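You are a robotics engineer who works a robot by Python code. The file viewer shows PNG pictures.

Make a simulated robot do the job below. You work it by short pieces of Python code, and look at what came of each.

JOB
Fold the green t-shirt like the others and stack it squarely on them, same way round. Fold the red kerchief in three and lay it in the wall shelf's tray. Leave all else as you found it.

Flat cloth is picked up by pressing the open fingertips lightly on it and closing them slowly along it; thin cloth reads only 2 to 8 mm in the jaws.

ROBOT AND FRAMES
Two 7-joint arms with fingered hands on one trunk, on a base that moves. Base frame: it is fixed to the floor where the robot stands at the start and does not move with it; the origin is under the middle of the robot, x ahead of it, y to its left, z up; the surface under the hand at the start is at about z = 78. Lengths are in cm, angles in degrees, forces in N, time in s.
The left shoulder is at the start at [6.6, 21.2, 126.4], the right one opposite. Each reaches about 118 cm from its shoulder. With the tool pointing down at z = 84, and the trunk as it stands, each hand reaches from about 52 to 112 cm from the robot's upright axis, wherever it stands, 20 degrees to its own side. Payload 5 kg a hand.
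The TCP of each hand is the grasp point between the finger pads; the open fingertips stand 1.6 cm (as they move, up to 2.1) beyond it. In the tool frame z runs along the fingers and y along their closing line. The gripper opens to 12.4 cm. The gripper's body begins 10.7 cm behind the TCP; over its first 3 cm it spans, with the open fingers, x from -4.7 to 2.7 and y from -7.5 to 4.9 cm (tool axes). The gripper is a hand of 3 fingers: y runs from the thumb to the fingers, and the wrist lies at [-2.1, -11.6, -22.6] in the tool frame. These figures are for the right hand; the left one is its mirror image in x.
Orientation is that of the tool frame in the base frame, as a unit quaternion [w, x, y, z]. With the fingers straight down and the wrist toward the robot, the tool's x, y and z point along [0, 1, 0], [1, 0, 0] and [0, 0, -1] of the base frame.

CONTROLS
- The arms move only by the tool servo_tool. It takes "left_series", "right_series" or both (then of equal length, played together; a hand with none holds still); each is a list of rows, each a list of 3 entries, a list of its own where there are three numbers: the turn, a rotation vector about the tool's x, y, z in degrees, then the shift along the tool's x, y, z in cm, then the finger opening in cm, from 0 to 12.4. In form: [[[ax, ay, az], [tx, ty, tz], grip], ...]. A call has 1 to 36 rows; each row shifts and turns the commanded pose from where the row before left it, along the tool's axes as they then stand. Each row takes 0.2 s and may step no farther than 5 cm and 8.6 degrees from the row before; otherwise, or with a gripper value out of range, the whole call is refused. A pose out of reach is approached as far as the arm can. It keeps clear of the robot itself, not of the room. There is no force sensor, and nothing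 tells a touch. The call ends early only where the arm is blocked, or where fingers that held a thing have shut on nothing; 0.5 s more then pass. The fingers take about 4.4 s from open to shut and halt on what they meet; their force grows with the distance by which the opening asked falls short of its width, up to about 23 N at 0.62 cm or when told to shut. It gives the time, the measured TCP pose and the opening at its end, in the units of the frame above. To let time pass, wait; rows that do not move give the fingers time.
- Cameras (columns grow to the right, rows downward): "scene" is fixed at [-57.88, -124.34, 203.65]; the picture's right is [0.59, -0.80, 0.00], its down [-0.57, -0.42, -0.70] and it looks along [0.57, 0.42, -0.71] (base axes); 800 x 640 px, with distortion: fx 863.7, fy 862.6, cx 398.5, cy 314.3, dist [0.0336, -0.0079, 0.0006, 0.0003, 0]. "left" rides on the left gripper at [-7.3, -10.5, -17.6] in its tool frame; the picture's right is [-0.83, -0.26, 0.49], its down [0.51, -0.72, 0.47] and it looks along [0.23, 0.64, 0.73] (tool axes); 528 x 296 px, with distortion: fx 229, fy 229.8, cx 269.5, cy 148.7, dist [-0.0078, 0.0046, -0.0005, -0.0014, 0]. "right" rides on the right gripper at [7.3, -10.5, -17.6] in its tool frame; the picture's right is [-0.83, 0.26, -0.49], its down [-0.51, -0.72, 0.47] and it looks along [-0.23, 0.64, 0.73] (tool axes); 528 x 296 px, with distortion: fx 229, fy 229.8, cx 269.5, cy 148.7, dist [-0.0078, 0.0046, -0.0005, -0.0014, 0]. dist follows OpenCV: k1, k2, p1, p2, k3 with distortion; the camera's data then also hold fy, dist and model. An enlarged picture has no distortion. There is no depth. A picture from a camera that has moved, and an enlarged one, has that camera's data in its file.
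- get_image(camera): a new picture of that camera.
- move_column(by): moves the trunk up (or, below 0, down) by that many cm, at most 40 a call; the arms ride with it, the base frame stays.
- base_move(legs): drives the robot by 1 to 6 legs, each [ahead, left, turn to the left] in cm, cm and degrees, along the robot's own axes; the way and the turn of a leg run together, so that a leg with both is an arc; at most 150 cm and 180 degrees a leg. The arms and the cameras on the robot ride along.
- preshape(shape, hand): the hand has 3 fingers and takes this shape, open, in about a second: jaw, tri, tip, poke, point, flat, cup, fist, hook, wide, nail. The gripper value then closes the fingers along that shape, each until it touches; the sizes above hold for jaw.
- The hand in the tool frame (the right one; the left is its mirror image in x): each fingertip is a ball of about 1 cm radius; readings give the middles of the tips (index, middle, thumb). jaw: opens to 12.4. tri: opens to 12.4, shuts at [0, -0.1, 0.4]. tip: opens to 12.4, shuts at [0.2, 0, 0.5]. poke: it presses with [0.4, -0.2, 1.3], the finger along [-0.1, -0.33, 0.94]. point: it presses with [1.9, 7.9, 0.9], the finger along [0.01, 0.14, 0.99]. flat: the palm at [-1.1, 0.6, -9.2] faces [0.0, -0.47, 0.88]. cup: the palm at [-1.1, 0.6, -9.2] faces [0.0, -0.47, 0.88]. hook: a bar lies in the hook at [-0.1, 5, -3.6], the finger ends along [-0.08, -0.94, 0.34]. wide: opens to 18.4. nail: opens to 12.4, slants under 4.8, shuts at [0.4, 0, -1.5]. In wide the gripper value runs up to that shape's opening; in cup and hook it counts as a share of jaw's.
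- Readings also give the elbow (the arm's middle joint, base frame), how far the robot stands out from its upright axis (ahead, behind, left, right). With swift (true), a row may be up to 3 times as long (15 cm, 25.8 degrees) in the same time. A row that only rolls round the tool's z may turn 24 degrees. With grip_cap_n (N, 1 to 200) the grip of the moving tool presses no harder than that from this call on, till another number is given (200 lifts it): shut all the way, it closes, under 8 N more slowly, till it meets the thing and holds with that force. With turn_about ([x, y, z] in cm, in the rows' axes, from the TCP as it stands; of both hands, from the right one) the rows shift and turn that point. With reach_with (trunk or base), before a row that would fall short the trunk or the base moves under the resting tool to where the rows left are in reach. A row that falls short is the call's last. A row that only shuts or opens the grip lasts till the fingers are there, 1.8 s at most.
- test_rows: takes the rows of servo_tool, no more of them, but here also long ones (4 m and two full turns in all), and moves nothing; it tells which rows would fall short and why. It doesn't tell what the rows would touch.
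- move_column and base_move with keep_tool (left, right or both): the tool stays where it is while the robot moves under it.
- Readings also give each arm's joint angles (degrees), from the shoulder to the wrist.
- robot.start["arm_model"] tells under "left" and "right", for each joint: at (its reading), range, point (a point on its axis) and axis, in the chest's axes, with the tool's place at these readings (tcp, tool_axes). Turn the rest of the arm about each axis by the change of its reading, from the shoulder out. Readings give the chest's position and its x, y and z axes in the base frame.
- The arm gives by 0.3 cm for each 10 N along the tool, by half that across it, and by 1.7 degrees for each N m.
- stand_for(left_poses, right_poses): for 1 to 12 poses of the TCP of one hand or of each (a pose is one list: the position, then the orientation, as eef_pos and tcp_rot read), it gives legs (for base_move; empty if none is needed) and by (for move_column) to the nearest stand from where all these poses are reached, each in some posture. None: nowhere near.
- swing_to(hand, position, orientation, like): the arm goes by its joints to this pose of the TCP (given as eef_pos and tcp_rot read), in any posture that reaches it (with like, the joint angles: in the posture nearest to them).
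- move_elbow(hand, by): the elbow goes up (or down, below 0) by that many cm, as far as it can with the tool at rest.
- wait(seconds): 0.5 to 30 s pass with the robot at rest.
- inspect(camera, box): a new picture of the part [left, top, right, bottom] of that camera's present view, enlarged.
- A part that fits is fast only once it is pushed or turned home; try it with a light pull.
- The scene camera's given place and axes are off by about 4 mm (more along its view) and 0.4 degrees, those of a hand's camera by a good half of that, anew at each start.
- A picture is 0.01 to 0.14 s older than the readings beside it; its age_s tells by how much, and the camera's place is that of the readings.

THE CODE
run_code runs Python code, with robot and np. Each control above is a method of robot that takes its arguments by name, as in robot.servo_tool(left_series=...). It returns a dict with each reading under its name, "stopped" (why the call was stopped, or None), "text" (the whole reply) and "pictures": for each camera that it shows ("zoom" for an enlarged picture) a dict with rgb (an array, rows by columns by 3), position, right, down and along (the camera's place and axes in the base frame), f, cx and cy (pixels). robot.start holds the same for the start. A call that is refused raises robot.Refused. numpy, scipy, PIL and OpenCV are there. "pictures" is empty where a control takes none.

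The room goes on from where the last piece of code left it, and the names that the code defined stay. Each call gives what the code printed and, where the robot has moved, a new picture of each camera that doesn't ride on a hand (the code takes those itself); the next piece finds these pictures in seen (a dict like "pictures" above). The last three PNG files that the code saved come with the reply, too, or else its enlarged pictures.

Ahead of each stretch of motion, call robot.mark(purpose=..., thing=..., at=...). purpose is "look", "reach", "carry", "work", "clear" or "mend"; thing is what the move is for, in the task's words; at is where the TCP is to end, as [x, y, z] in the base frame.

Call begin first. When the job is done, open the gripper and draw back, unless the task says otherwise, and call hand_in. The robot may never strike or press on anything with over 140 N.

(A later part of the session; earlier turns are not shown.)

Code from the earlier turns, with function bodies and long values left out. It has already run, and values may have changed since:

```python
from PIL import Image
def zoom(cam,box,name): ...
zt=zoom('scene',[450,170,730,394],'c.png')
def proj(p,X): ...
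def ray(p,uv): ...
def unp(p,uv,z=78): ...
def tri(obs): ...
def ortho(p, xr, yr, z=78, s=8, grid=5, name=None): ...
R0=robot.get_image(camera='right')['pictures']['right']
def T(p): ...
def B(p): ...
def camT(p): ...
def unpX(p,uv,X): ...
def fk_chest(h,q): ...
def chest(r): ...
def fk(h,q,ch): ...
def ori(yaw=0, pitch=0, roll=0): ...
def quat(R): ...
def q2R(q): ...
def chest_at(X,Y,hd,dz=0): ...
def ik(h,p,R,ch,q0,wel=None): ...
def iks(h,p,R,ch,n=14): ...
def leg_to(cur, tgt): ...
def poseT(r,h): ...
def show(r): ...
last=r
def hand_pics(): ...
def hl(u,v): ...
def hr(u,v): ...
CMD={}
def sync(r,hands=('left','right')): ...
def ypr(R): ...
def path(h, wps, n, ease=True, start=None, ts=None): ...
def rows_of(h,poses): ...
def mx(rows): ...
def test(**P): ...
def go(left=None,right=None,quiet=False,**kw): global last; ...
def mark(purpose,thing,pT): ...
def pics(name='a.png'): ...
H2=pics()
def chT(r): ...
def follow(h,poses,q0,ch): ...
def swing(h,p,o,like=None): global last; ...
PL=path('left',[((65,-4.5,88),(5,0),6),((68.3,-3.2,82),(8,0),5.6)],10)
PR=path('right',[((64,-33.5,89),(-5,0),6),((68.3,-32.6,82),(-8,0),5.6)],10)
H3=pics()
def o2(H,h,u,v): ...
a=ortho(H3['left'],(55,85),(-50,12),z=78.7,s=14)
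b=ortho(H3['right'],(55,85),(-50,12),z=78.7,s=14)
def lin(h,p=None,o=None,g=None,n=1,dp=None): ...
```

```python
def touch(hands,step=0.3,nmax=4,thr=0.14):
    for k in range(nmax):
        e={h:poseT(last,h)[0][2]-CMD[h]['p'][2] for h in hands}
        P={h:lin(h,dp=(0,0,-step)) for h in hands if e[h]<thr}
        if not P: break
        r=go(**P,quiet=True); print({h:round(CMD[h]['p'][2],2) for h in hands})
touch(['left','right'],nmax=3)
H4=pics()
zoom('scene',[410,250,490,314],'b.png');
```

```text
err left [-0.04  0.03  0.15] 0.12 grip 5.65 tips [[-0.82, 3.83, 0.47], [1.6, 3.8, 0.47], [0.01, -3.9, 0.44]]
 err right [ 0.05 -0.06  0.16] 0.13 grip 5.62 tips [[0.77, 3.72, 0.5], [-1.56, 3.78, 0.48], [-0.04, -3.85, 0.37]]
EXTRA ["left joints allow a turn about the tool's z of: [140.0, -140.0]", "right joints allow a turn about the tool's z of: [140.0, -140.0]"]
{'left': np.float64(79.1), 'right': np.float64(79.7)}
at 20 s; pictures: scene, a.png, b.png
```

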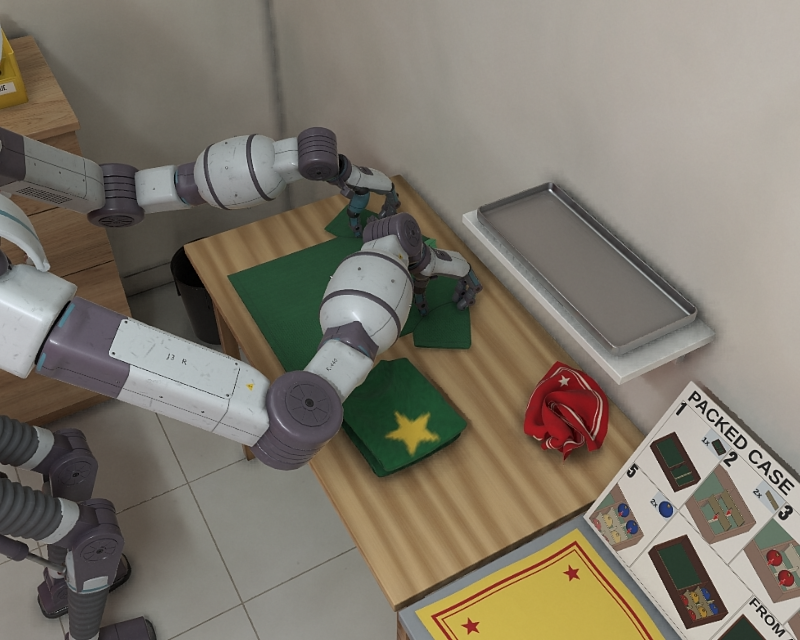

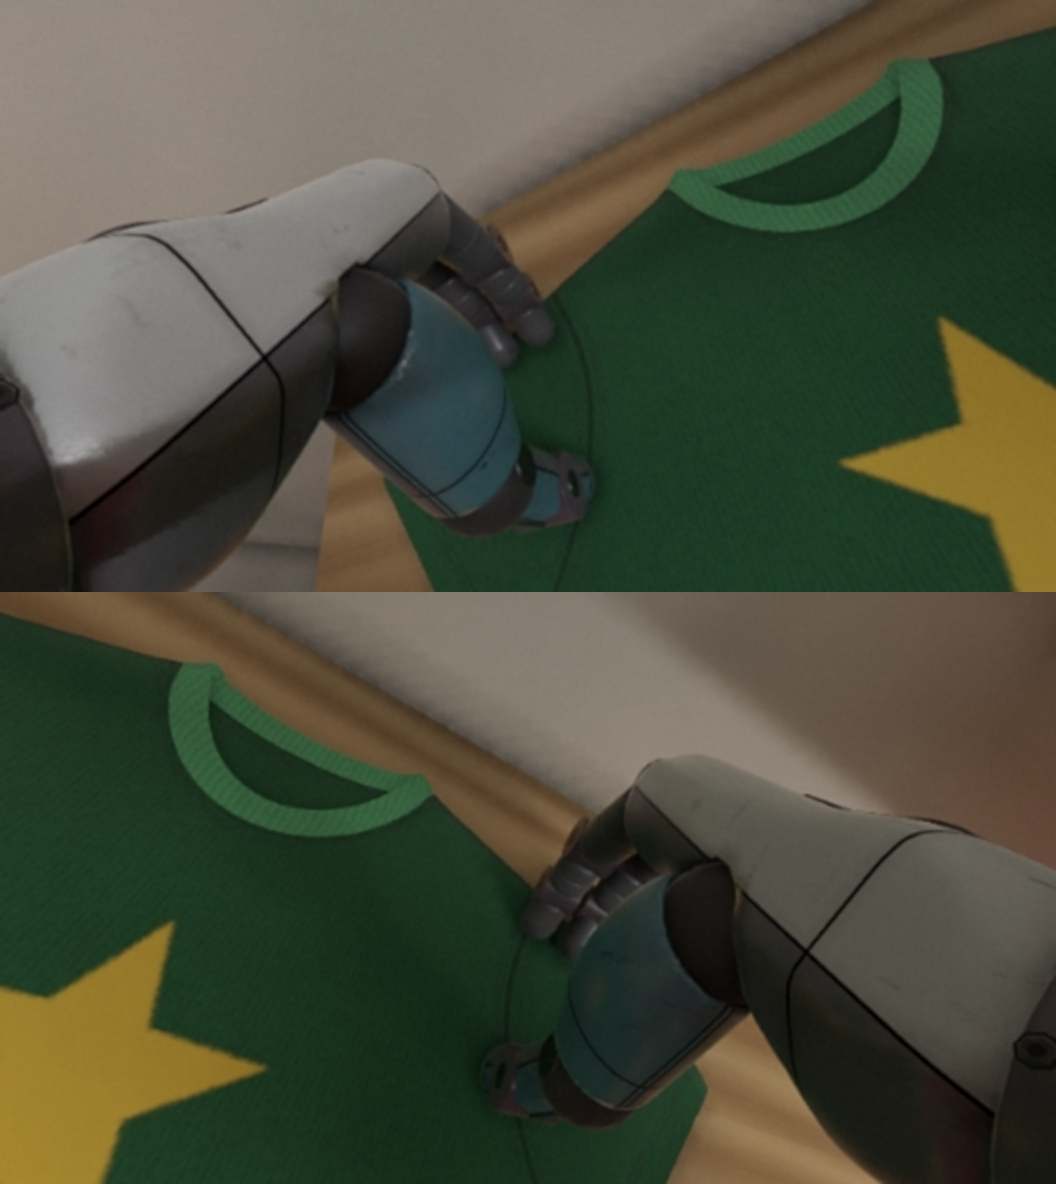

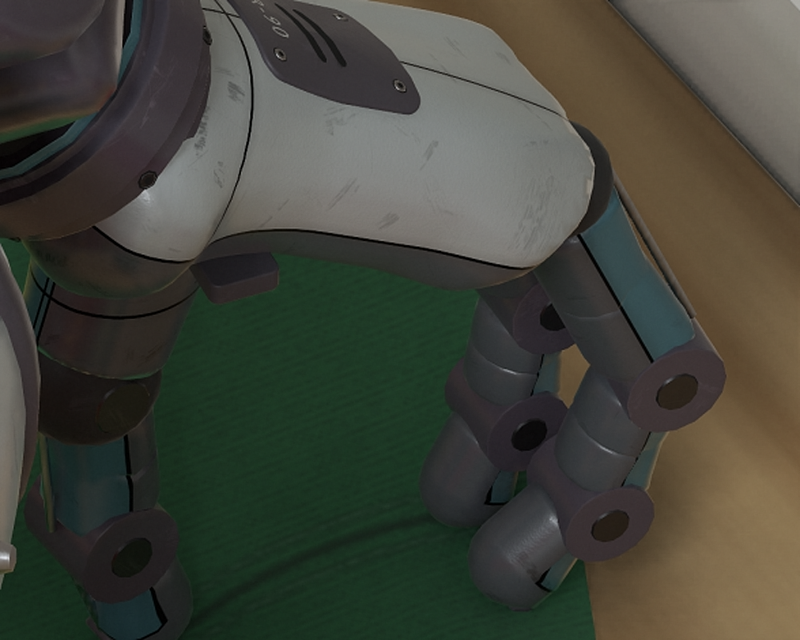

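```python
def closing(h,n=12,dz=0.0,gend=0.0,dp=(0,0,0)):
    c=CMD[h]; out=[]
    for i in range(1,n+1):
        out.append(dict(p=c['p']+np.array([0,0,dz])*min(1,i/1.5)+np.array(dp)*i/n,R=c['R'],g=c['g']+(gend-c['g'])*i/n))
    return out+[dict(out[-1])]*2
mark('work','green t-shirt',(68.6,-32.6,79.6))
r=go(closing('left',12,-0.12),closing('right',12,-0.12))
H5=pics()
zoom('scene',[410,250,490,314],'b.png');
```

```text
t 21.6 stopped stopped in row 4 (left hand): the arm was blocked; the commanded pose is now the measured one
left T [68.4  -3.25 79.23] ypr [ 7.9  0.3 -0.1] grip 3.34 elbow [19. 18. 91.] q [61.1, 19.8, -33.8, 86.9, 12.2, -77.9, 38.9]
right T [ 68.62 -32.59  79.84] ypr [-8.1 -0.   0. ] grip 3.52 elbow [ 24. -63. 104.] q [79.4, 34.3, -65.5, 86.7, 30.0, -69.7, 59.4]
base T [-17.3 -17. ] -0.2 chest z 127.32
 err left [ 0.1  -0.05  0.25] 0.38 grip 3.34 tips [[-0.8, 2.45, 0.44], [1.47, 2.69, 0.37], [0.02, -2.6, 0.35]]
 err right [0.02 0.01 0.26] 0.06 grip 3.52 tips [[0.75, 2.59, 0.38], [-1.54, 2.7, 0.46], [-0.04, -2.72, 0.29]]
EXTRA ["left joints allow a turn about the tool's z of: [140.0, -140.0]", "right joints allow a turn about the tool's z of: [140.0, -140.0]", 'stopped in row 4 (left hand): the arm was blocked; the commanded pose is now the measured one']
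at 22 s; pictures: scene, a.png, b.png
```

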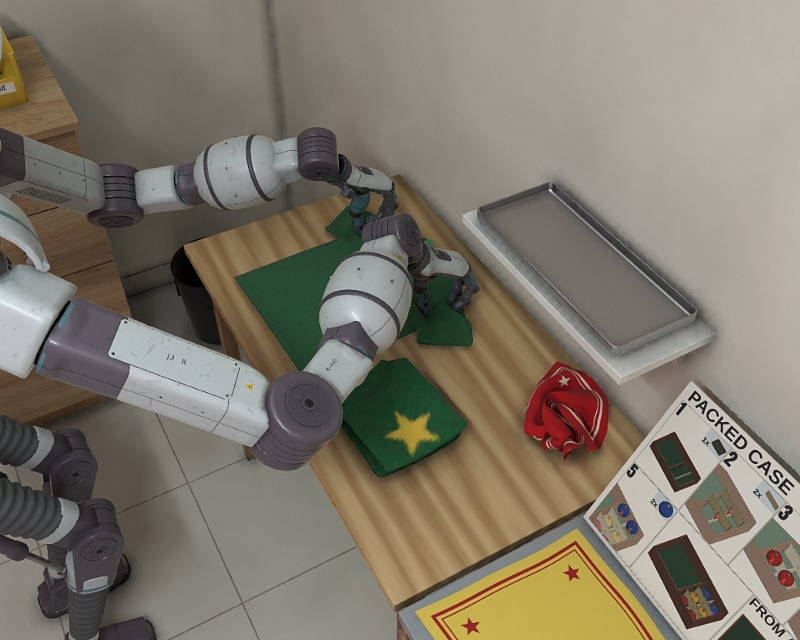

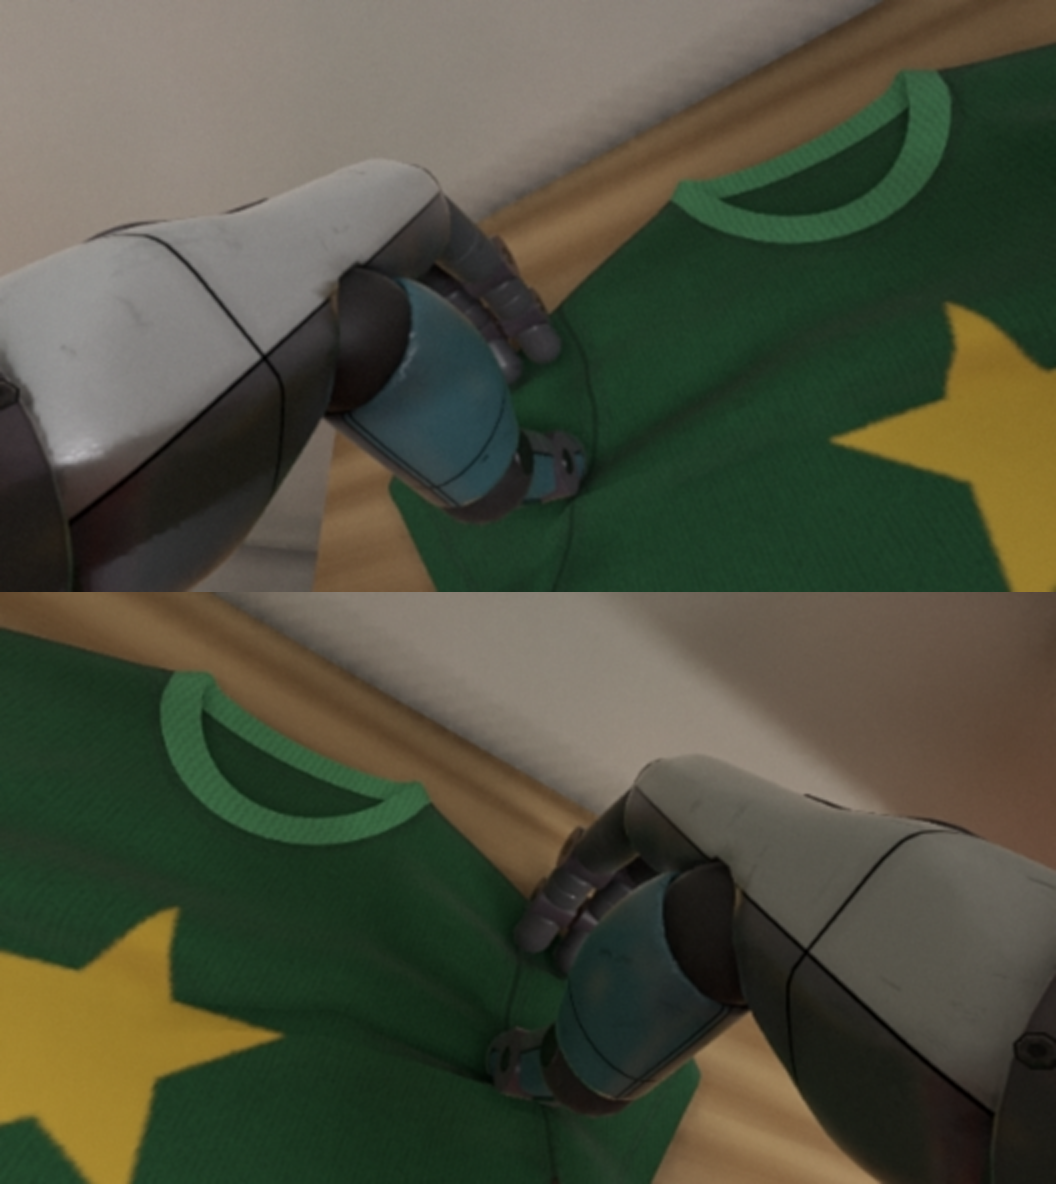

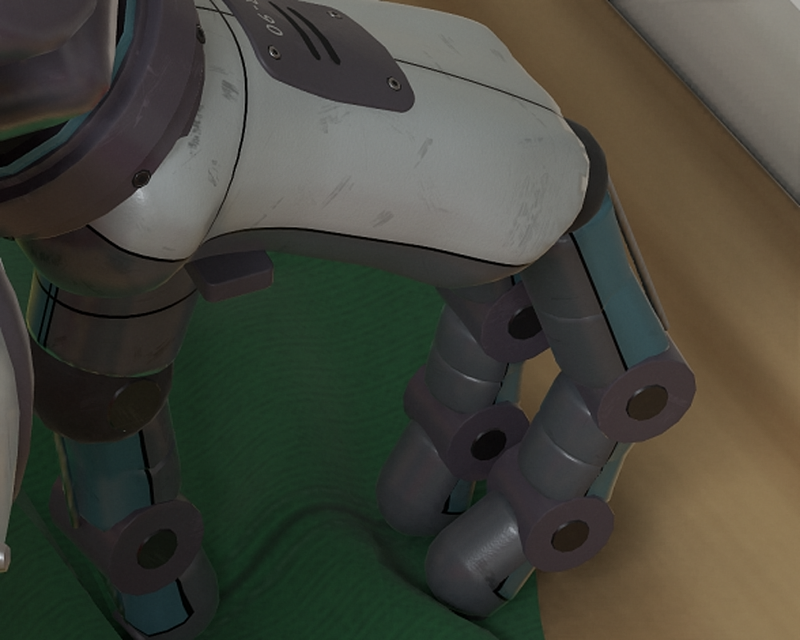

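```python
_go=go
def go(left=None,right=None,quiet=False,**kw):
    r=_go(left,right,quiet,**kw)
    if r['stopped']:
        print('STOPPED:',r['stopped'])
        sync(r,[h for h,v in [('left',left),('right',right)] if v is not None])
    return r
sync(last)
r=go(closing('left',8,-0.05),closing('right',8,-0.05))
H5=pics()
zoom('scene',[410,250,490,314],'b.png');
```

```text
t 25.7 stopped None
left T [68.39 -3.26 79.19] ypr [ 7.9  0.3 -0.1] grip 0.13 elbow [19. 18. 91.] q [61.1, 19.7, -33.8, 86.8, 12.1, -77.8, 38.9]
right T [ 68.69 -32.56  79.89] ypr [-8.1  0.1  0.1] grip 0.51 elbow [ 24. -62. 104.] q [79.4, 34.2, -65.5, 86.5, 30.0, -69.5, 59.3]
base T [-17.3 -17. ] -0.2 chest z 127.34
 err left [-0.   -0.01  0.01] 0.0 grip 0.13 tips [[-0.83, 1.1, 0.48], [1.58, 0.71, 0.33], [-0.1, -0.75, 0.22]]
 err right [0.07 0.03 0.1 ] 0.11 grip 0.51 tips [[0.74, 1.21, 0.45], [-1.59, 0.78, 0.25], [0.1, -0.77, 0.11]]
EXTRA ["left joints allow a turn about the tool's z of: [140.0, -140.0]", "right joints allow a turn about the tool's z of: [140.0, -140.0]"]
at 26 s; pictures: scene, a.png, b.png
```

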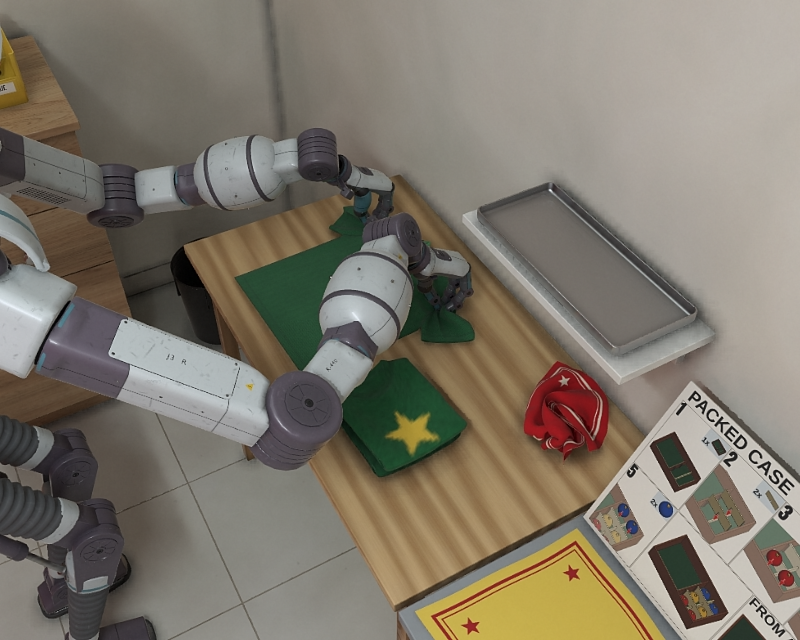

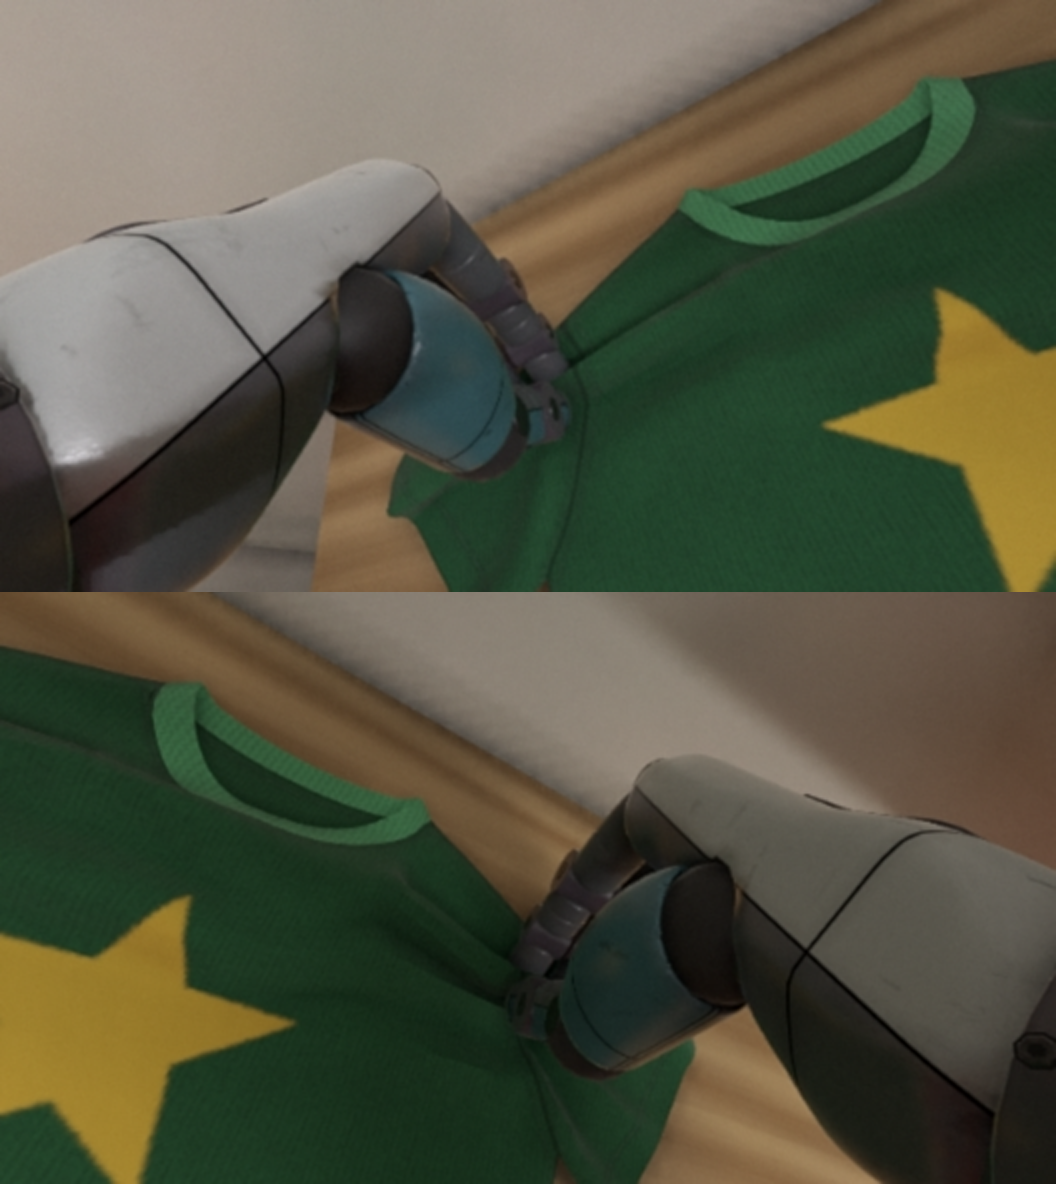

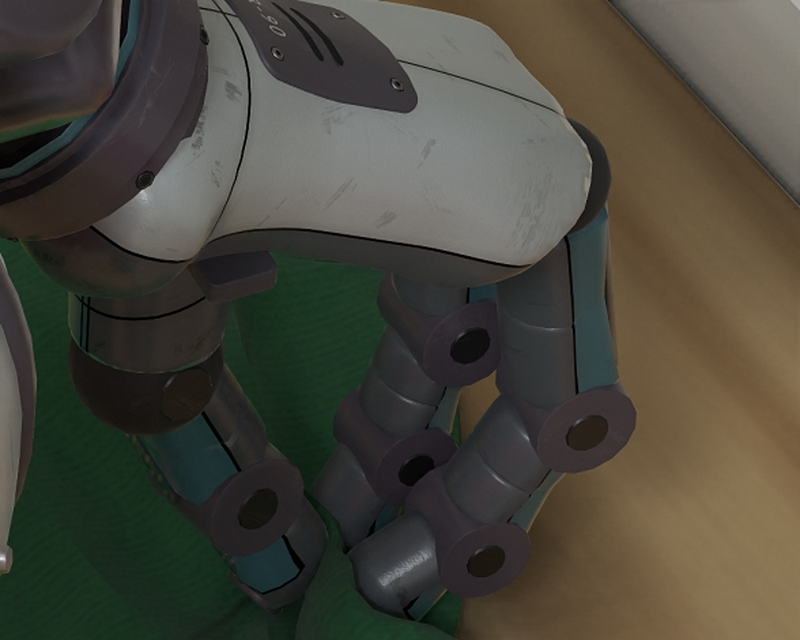

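```python
PL=path('left',[((68,-2.5,84),(8,2),0),((65,0.8,98),(8,12),0)],12)
PR=path('right',[((68.3,-31.8,84.6),(-8,2),0),((65.3,-28.8,98.6),(-8,12),0)],12)
test(left=PL,right=PR)
mark('work','green t-shirt',(65.3,-28.8,98.6))
r=go(PL,PR)
H6=pics()
zoom('scene',[230,130,530,370],'b.png');
```

```text
{'left_series': (12, (np.float64(2.13), np.float64(1.43))), 'right_series': (12, (np.float64(2.12), np.float64(1.42)))}
every row is in reach
left fingertips at the last pose, as now bent (base frame): [[60.4, -27.1, 97.6], [60.7, -24.8, 97.8], [58.9, -25.9, 97.6]]
right fingertips at the last pose, as now bent (base frame): [[49.0, -53.2, 98.2], [47.6, -54.9, 98.3], [47.1, -52.7, 98.2]]
t 29.1 stopped None
left T [64.95  0.74 97.86] ypr [ 7.8 11.7  0.3] grip 0.03 elbow [19. 24. 94.] q [63.7, 26.5, -29.0, 107.6, 12.5, -89.1, 38.8]
right T [ 65.34 -28.83  98.41] ypr [-8.  11.9 -0.1] grip 0.51 elbow [ 25. -65. 108.] q [86.0, 37.1, -62.5, 105.9, 25.2, -84.1, 65.1]
base T [-17.3 -17. ] -0.2 chest z 127.27
 err left [-0.05 -0.06 -0.14] 0.47 grip 0.03 tips [[-0.91, 1.02, 0.44], [1.48, 0.73, 0.3], [0.01, -0.64, 0.13]]
 err right [ 0.04 -0.03 -0.19] 0.18 grip 0.51 tips [[0.74, 1.21, 0.45], [-1.59, 0.78, 0.25], [0.1, -0.77, 0.11]]
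EXTRA ["left joints allow a turn about the tool's z of: [220.0, -80.0]", "right joints allow a turn about the tool's z of: [100.0, -230.0]"]
at 31 s; pictures: scene, a.png, b.png
```

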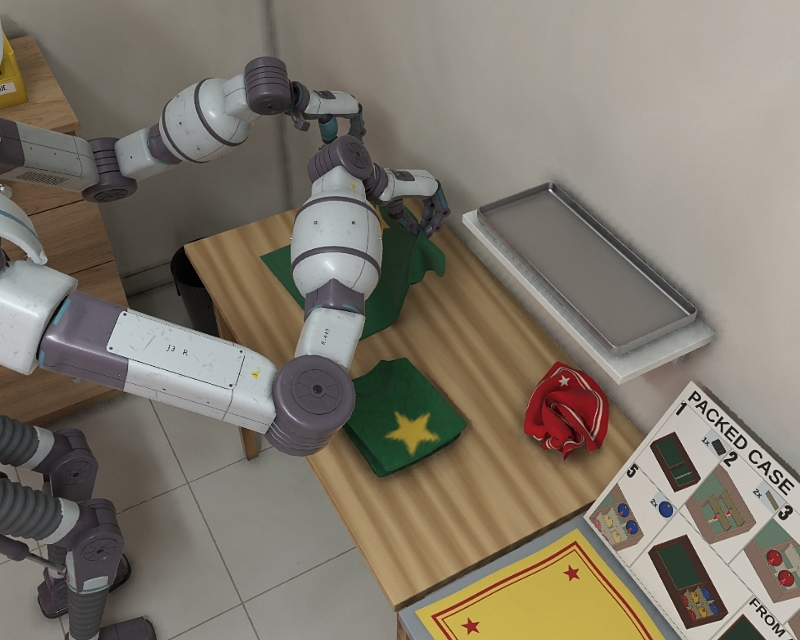

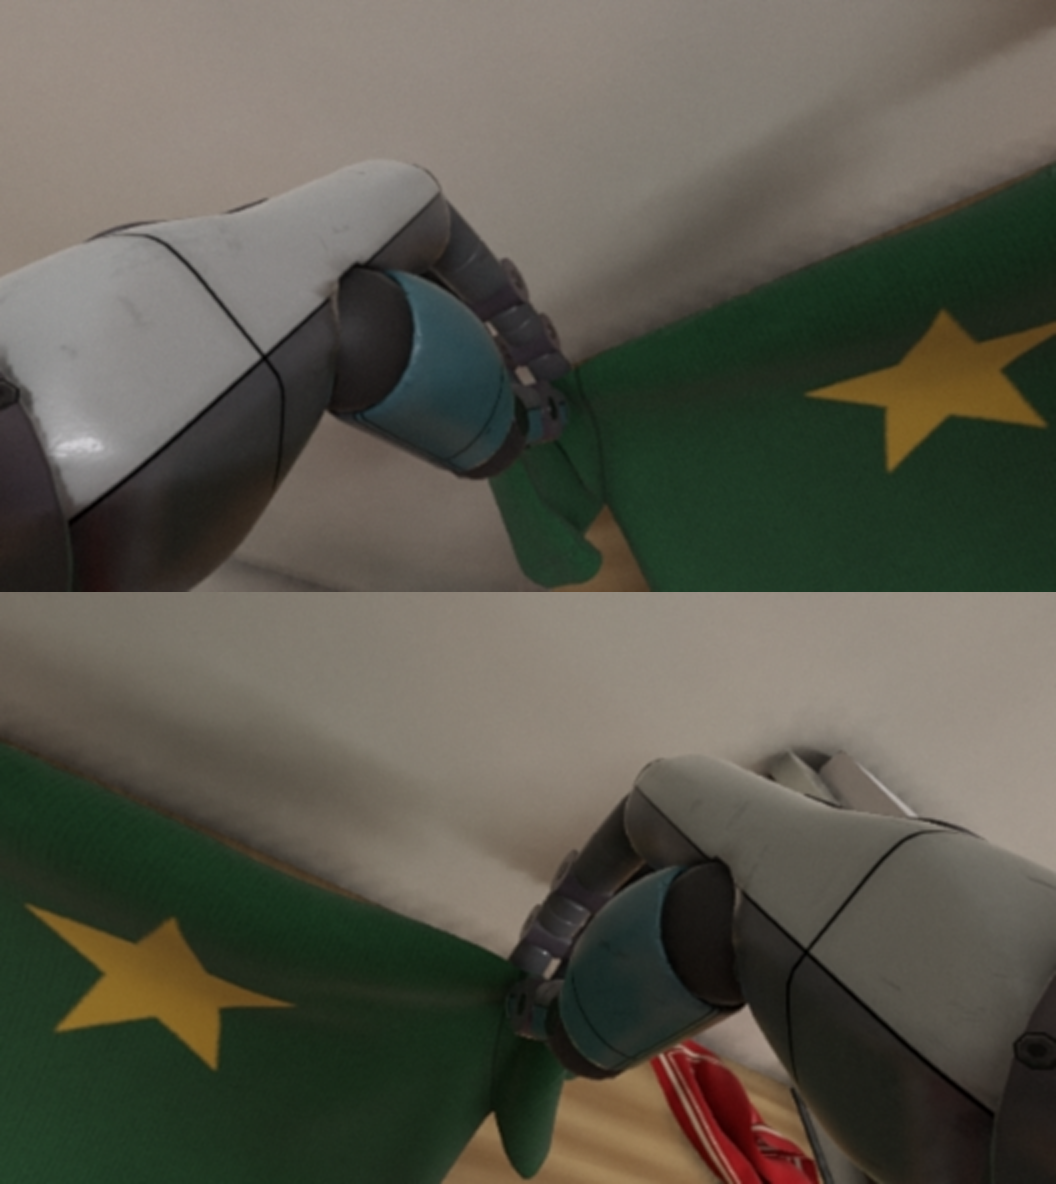

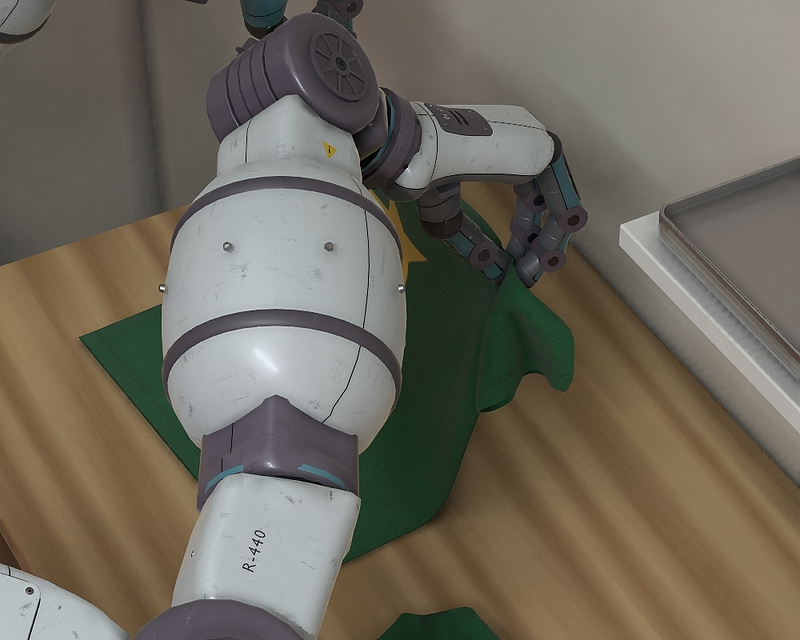

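```python
PL=path('left',[((69,1.2,108),(8,22),0),((75.5,1.2,115),(8,30),0)],12)
PR=path('right',[((69.3,-28.4,108.6),(-8,22),0),((75.8,-28.4,115.6),(-8,30),0)],12)
test(left=PL,right=PR)
mark('work','green t-shirt',(75.8,-28.4,115.6))
r=go(PL,PR)
H6=pics()
zoom('scene',[280,60,580,300],'b.png');
```

```text
{'left_series': (12, (np.float64(2.14), np.float64(1.98))), 'right_series': (12, (np.float64(2.14), np.float64(1.98)))}
every row is in reach
left fingertips at the last pose, as now bent (base frame): [[70.1, -31.2, 115.0], [70.4, -28.8, 115.0], [68.8, -29.9, 114.4]]
right fingertips at the last pose, as now bent (base frame): [[58.8, -57.2, 115.6], [57.3, -58.8, 115.6], [56.9, -56.7, 115.0]]
t 33.7 stopped None
left T [ 75.52   1.21 114.82] ypr [ 8.1 30.   0.1] grip 0.02 elbow [ 26.  22. 101.] q [76.7, 23.6, -29.1, 99.8, 6.1, -79.1, 36.3]
right T [ 75.8  -28.46 115.41] ypr [-8.2 30.   0. ] grip 0.51 elbow [ 30. -61. 115.] q [96.3, 32.5, -60.7, 97.8, 16.4, -78.0, 61.7]
base T [-17.3 -17. ] -0.2 chest z 127.28
 err left [ 0.02  0.01 -0.18] 0.1 grip 0.02 tips [[-0.91, 1.02, 0.44], [1.48, 0.73, 0.3], [0.02, -0.58, 0.19]]
 err right [-0.   -0.06 -0.19] 0.16 grip 0.51 tips [[0.74, 1.21, 0.45], [-1.59, 0.78, 0.25], [0.09, -0.69, 0.06]]
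EXTRA ["left joints allow a turn about the tool's z of: [220.0, -90.0]", "right joints allow a turn about the tool's z of: [60.0, -220.0]"]
at 36 s; pictures: scene, a.png, b.png
```

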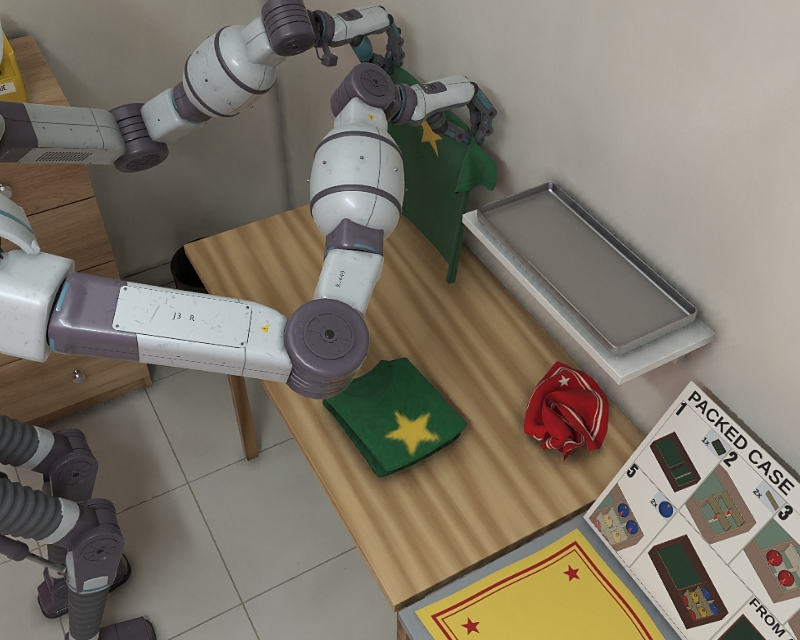

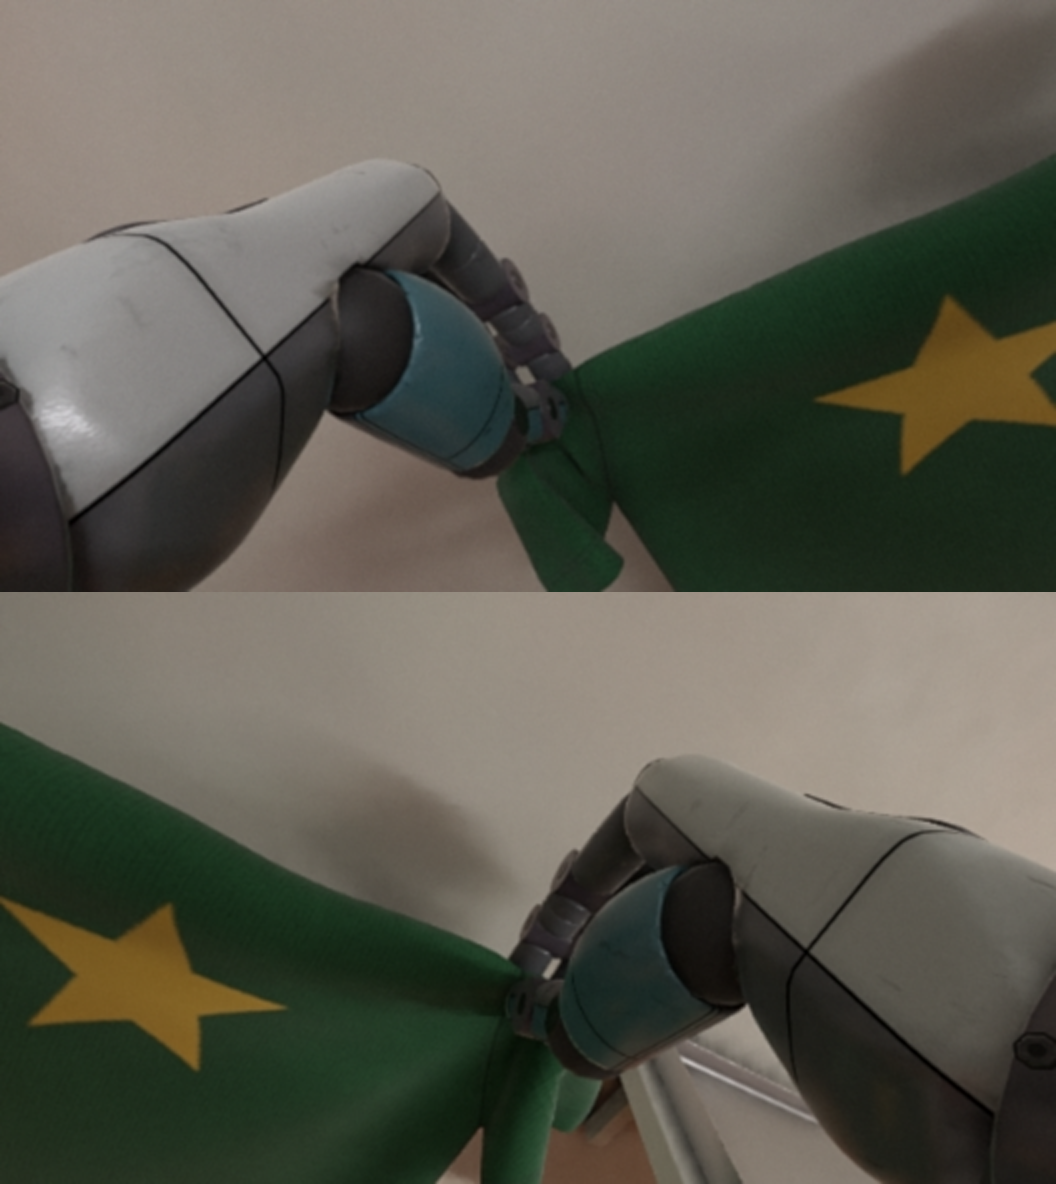

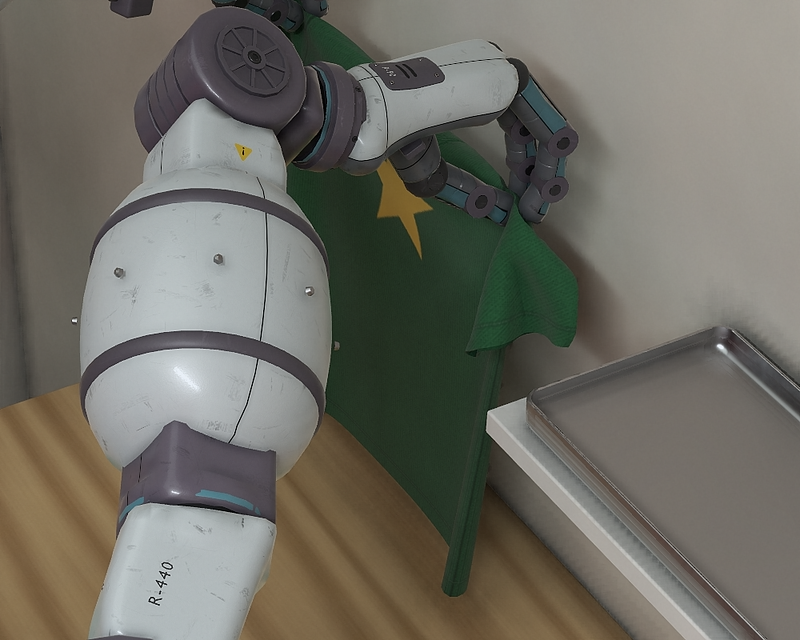

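```python
def unpY(p,uv,Y):
    v=ray(p,uv); t=(Y-p['position'][1])/v[1]; return p['position']+t*v
S=camT(seen['scene'])
for Y in [-27,-29,-31]: print(unpY(S,(451,283),Y).round(1))
print('shelf corner',tri([(camT(zt),(38,127)),o2(H6,'right',690,1184)]))
PL=path('left',[((72,1.4,111),(8,30),0),((57,1.4,96),(8,30),0),((46,1.4,86),(8,30),0),((40.5,1.4,81.5),(8,30),0)],22)
PR=path('right',[((72.3,-28.6,111.6),(-8,30),0),((57.3,-28.6,96.6),(-8,30),0),((46.3,-28.6,86.6),(-8,30),0),((40.8,-28.6,82.1),(-8,30),0)],22)
test(left=PL,right=PR)
ch=chT(last)
for h,P in [('left',PL),('right',PR)]:
    o_=follow(h,P,last[h+'_joint angles'],ch); print(o_[-1][0].round(),fk(h,o_[-1][0],ch)[2][3].round())
```

```text
[ 72.8 -27.   79. ]
[ 71.5 -29.   81.2]
[ 70.1 -31.   83.5]
shelf corner (array([ 68.59, -38.8 , 110.01]), array([2.89, 2.89]))
{'left_series': (22, (np.float64(2.89), np.float64(0.0))), 'right_series': (22, (np.float64(2.89), np.float64(0.0)))}
every row is in reach
left fingertips at the last pose, as now bent (base frame): [[38.3, -16.6, 81.4], [38.6, -14.2, 81.5], [37.0, -15.3, 81.0]]
right fingertips at the last pose, as now bent (base frame): [[26.8, -42.9, 82.0], [25.4, -44.6, 82.1], [25.0, -42.5, 81.5]]
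[ 20.  38. -32. 133. -28. -67.  62.] [-11.  32.  87.]
[ 60.  47. -79. 132. -25. -89.  89.] [ 10. -71.  98.]
at 40 s; pictures: scene
```

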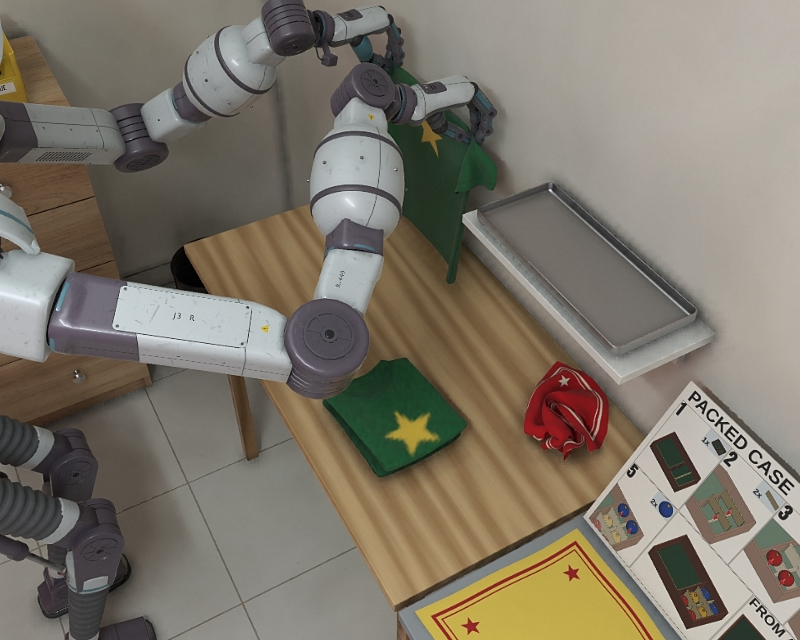

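```python
mark('work','green t-shirt',(40.8,-28.6,82.1))
r=go(PL[:12],PR[:12])
H7=pics()
zoom('scene',[240,130,540,370],'b.png');
```

```text
t 44.3 stopped None
left T [56.56  1.32 95.5 ] ypr [ 8.1 30.2  0.1] grip 0.02 elbow [ 8. 29. 90.] q [46.5, 33.5, -30.4, 125.0, -7.1, -76.3, 49.2]
right T [ 56.88 -28.62  96.09] ypr [-8.1 30.1  0. ] grip 0.51 elbow [ 19. -69. 105.] q [76.6, 43.2, -68.7, 123.2, -2.2, -85.0, 78.1]
base T [-17.3 -17. ] -0.2 chest z 127.34
 err left [-0.   -0.08 -0.08] 0.25 grip 0.02 tips [[-0.84, 0.99, 0.54], [1.48, 0.73, 0.3], [0.02, -0.58, 0.19]]
 err right [ 0.02 -0.02 -0.09] 0.12 grip 0.51 tips [[0.74, 1.21, 0.45], [-1.59, 0.78, 0.25], [0.09, -0.69, 0.06]]
EXTRA ["left joints allow a turn about the tool's z of: [280.0, -90.0]", "right joints allow a turn about the tool's z of: [90.0, -290.0]"]
at 47 s; pictures: scene, a.png, b.png
```

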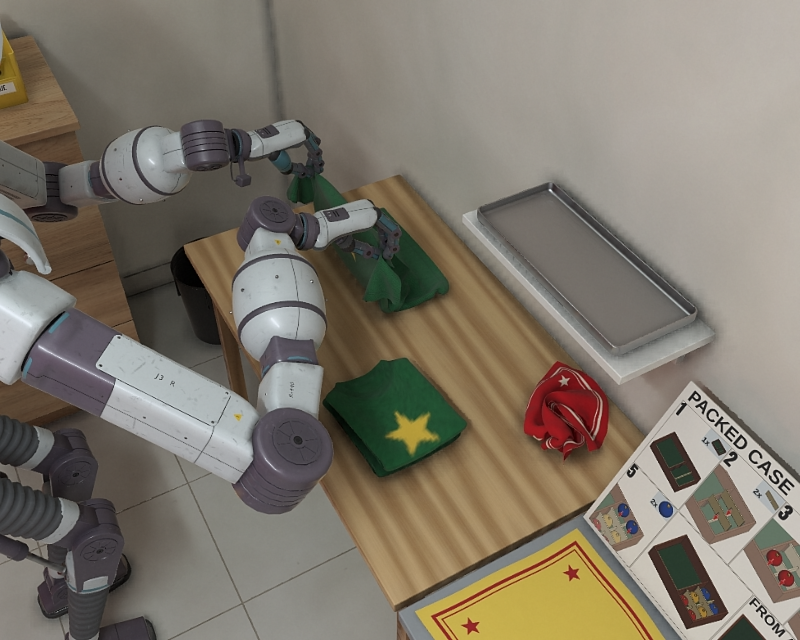

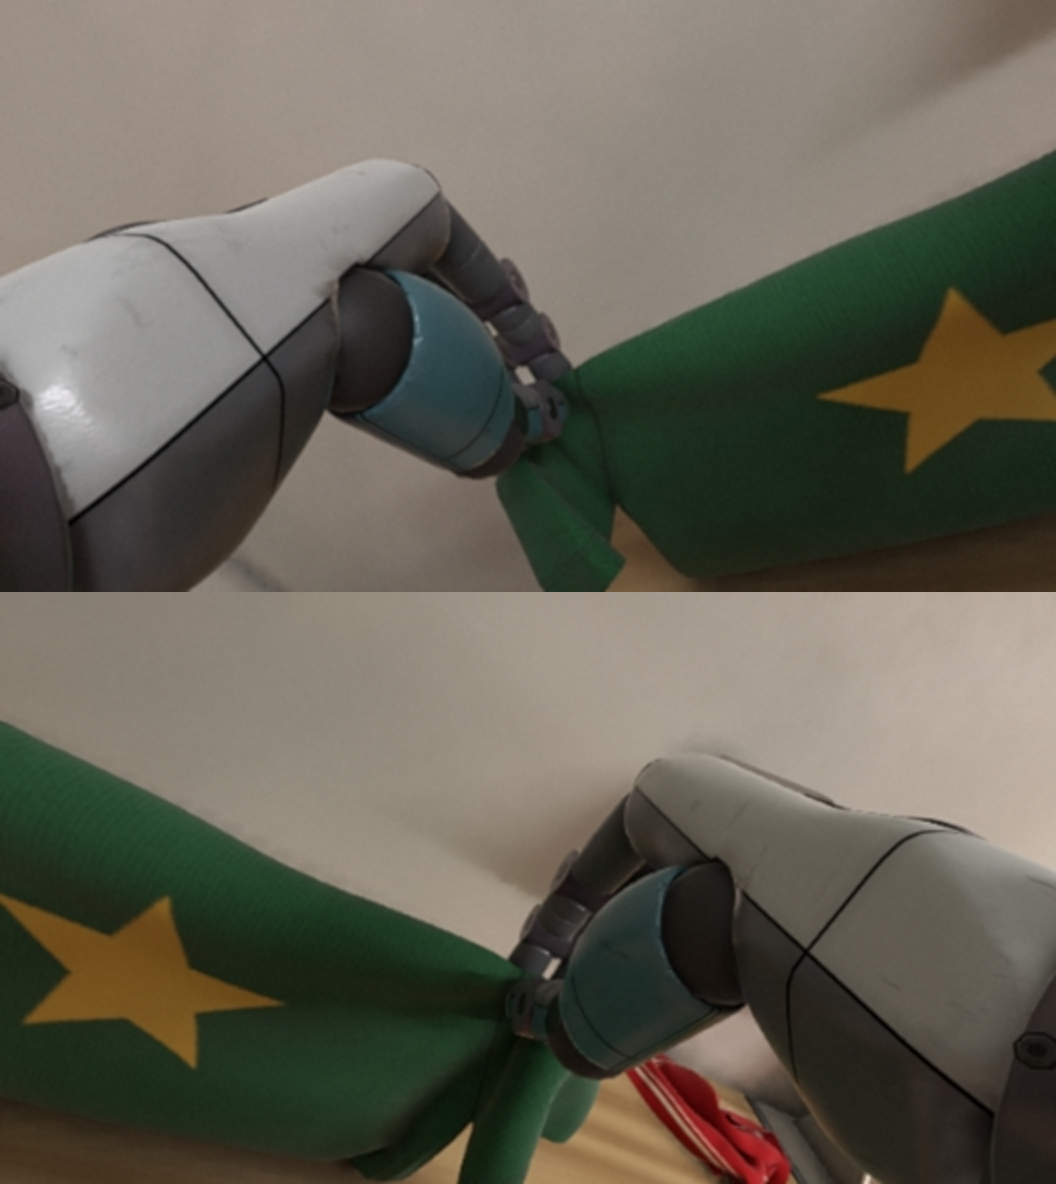

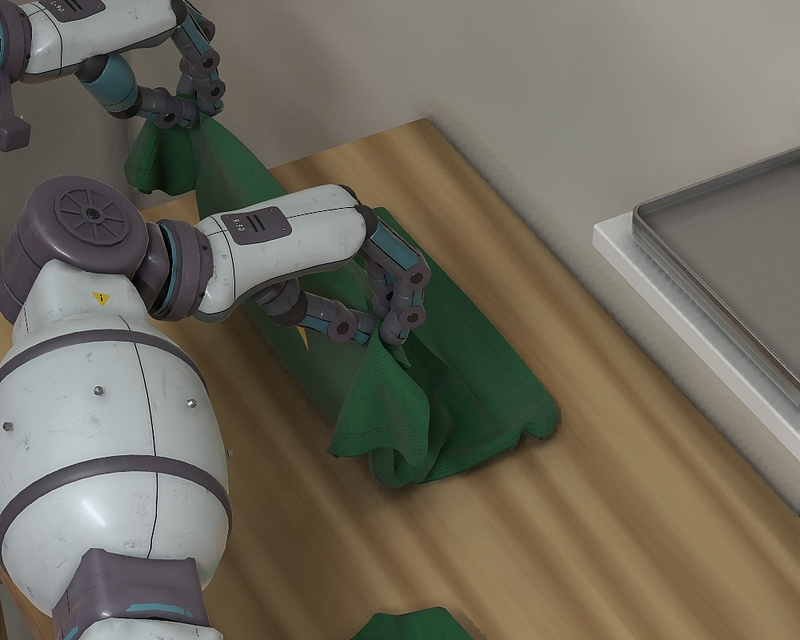

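```python
z=zoom('scene',[355,225,465,325],'a.png')
ortho(camT(seen['scene']),(20,90),(-50,20),z=78.5,s=12,name='b.png');
```

```text
at 50 s; pictures: a.png, b.png
```

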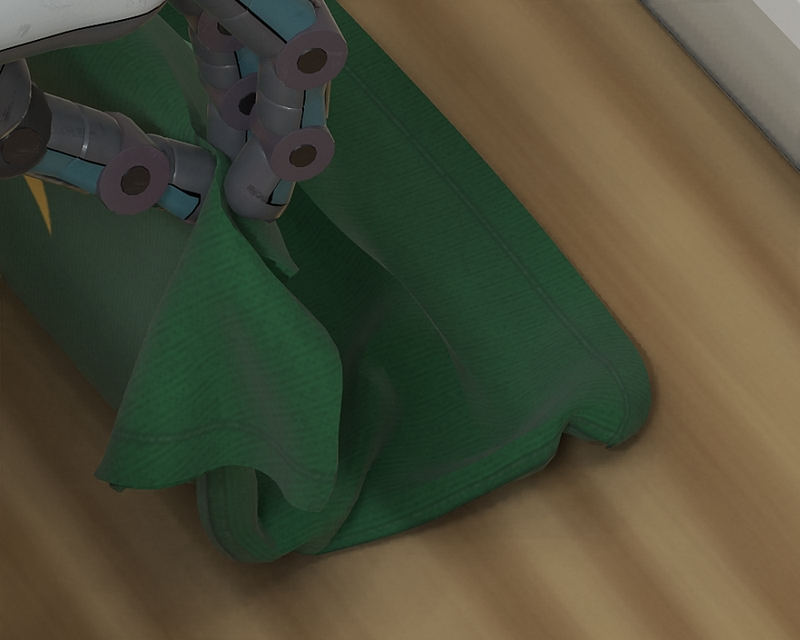

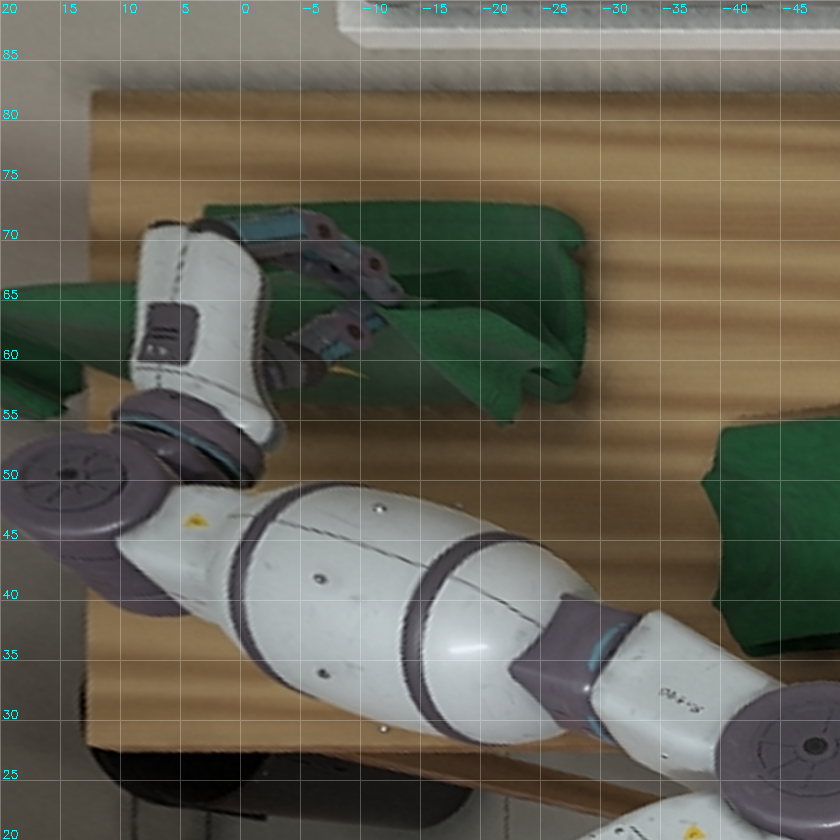

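```python
PL=path('left',[((46,1.5,87.5),(8,30),0),((40.5,1.7,83),(8,30),0),((37.5,1.7,81.5),(8,30),0)],12)
PR=path('right',[((46.3,-28.7,88.1),(-8,30),0),((40.8,-28.7,83.6),(-8,30),0),((37.8,-28.7,82.1),(-8,30),0)],12)
test(left=PL,right=PR)
mark('work','green t-shirt',(37.8,-28.7,82.1))
r=go(PL,PR)
H7=pics()
zoom('scene',[200,160,500,400],'b.png');
```

```text
{'left_series': (12, (np.float64(2.58), np.float64(0.0))), 'right_series': (12, (np.float64(2.58), np.float64(0.0)))}
every row is in reach
left fingertips at the last pose, as now bent (base frame): [[35.7, -15.1, 81.4], [36.0, -12.6, 81.6], [34.4, -13.8, 81.0]]
right fingertips at the last pose, as now bent (base frame): [[24.1, -41.7, 82.0], [22.6, -43.4, 82.1], [22.2, -41.3, 81.5]]
t 55.5 stopped None
left T [37.46  1.63 81.5 ] ypr [ 8.  30.2  0.1] grip 0.02 elbow [-13.  33.  89.] q [16.3, 40.0, -32.6, 136.2, -30.6, -67.3, 64.1]
right T [ 37.75 -28.6   82.02] ypr [-8.  30.2 -0.1] grip 0.51 elbow [  9. -71.  98.] q [57.9, 47.8, -81.0, 134.7, -27.8, -91.4, 89.3]
base T [-17.3 -17. ] -0.2 chest z 127.29
 err left [-0.04 -0.07  0.  ] 0.23 grip 0.02 tips [[-0.84, 0.99, 0.54], [1.57, 0.69, 0.3], [0.02, -0.58, 0.19]]
 err right [-0.05  0.1  -0.08] 0.26 grip 0.51 tips [[0.74, 1.21, 0.45], [-1.59, 0.78, 0.25], [0.09, -0.69, 0.06]]
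EXTRA ["left joints allow a turn about the tool's z of: [310.0, -90.0]", "right joints allow a turn about the tool's z of: [120.0, -320.0]"]
at 56 s; pictures: scene, a.png, b.png
```

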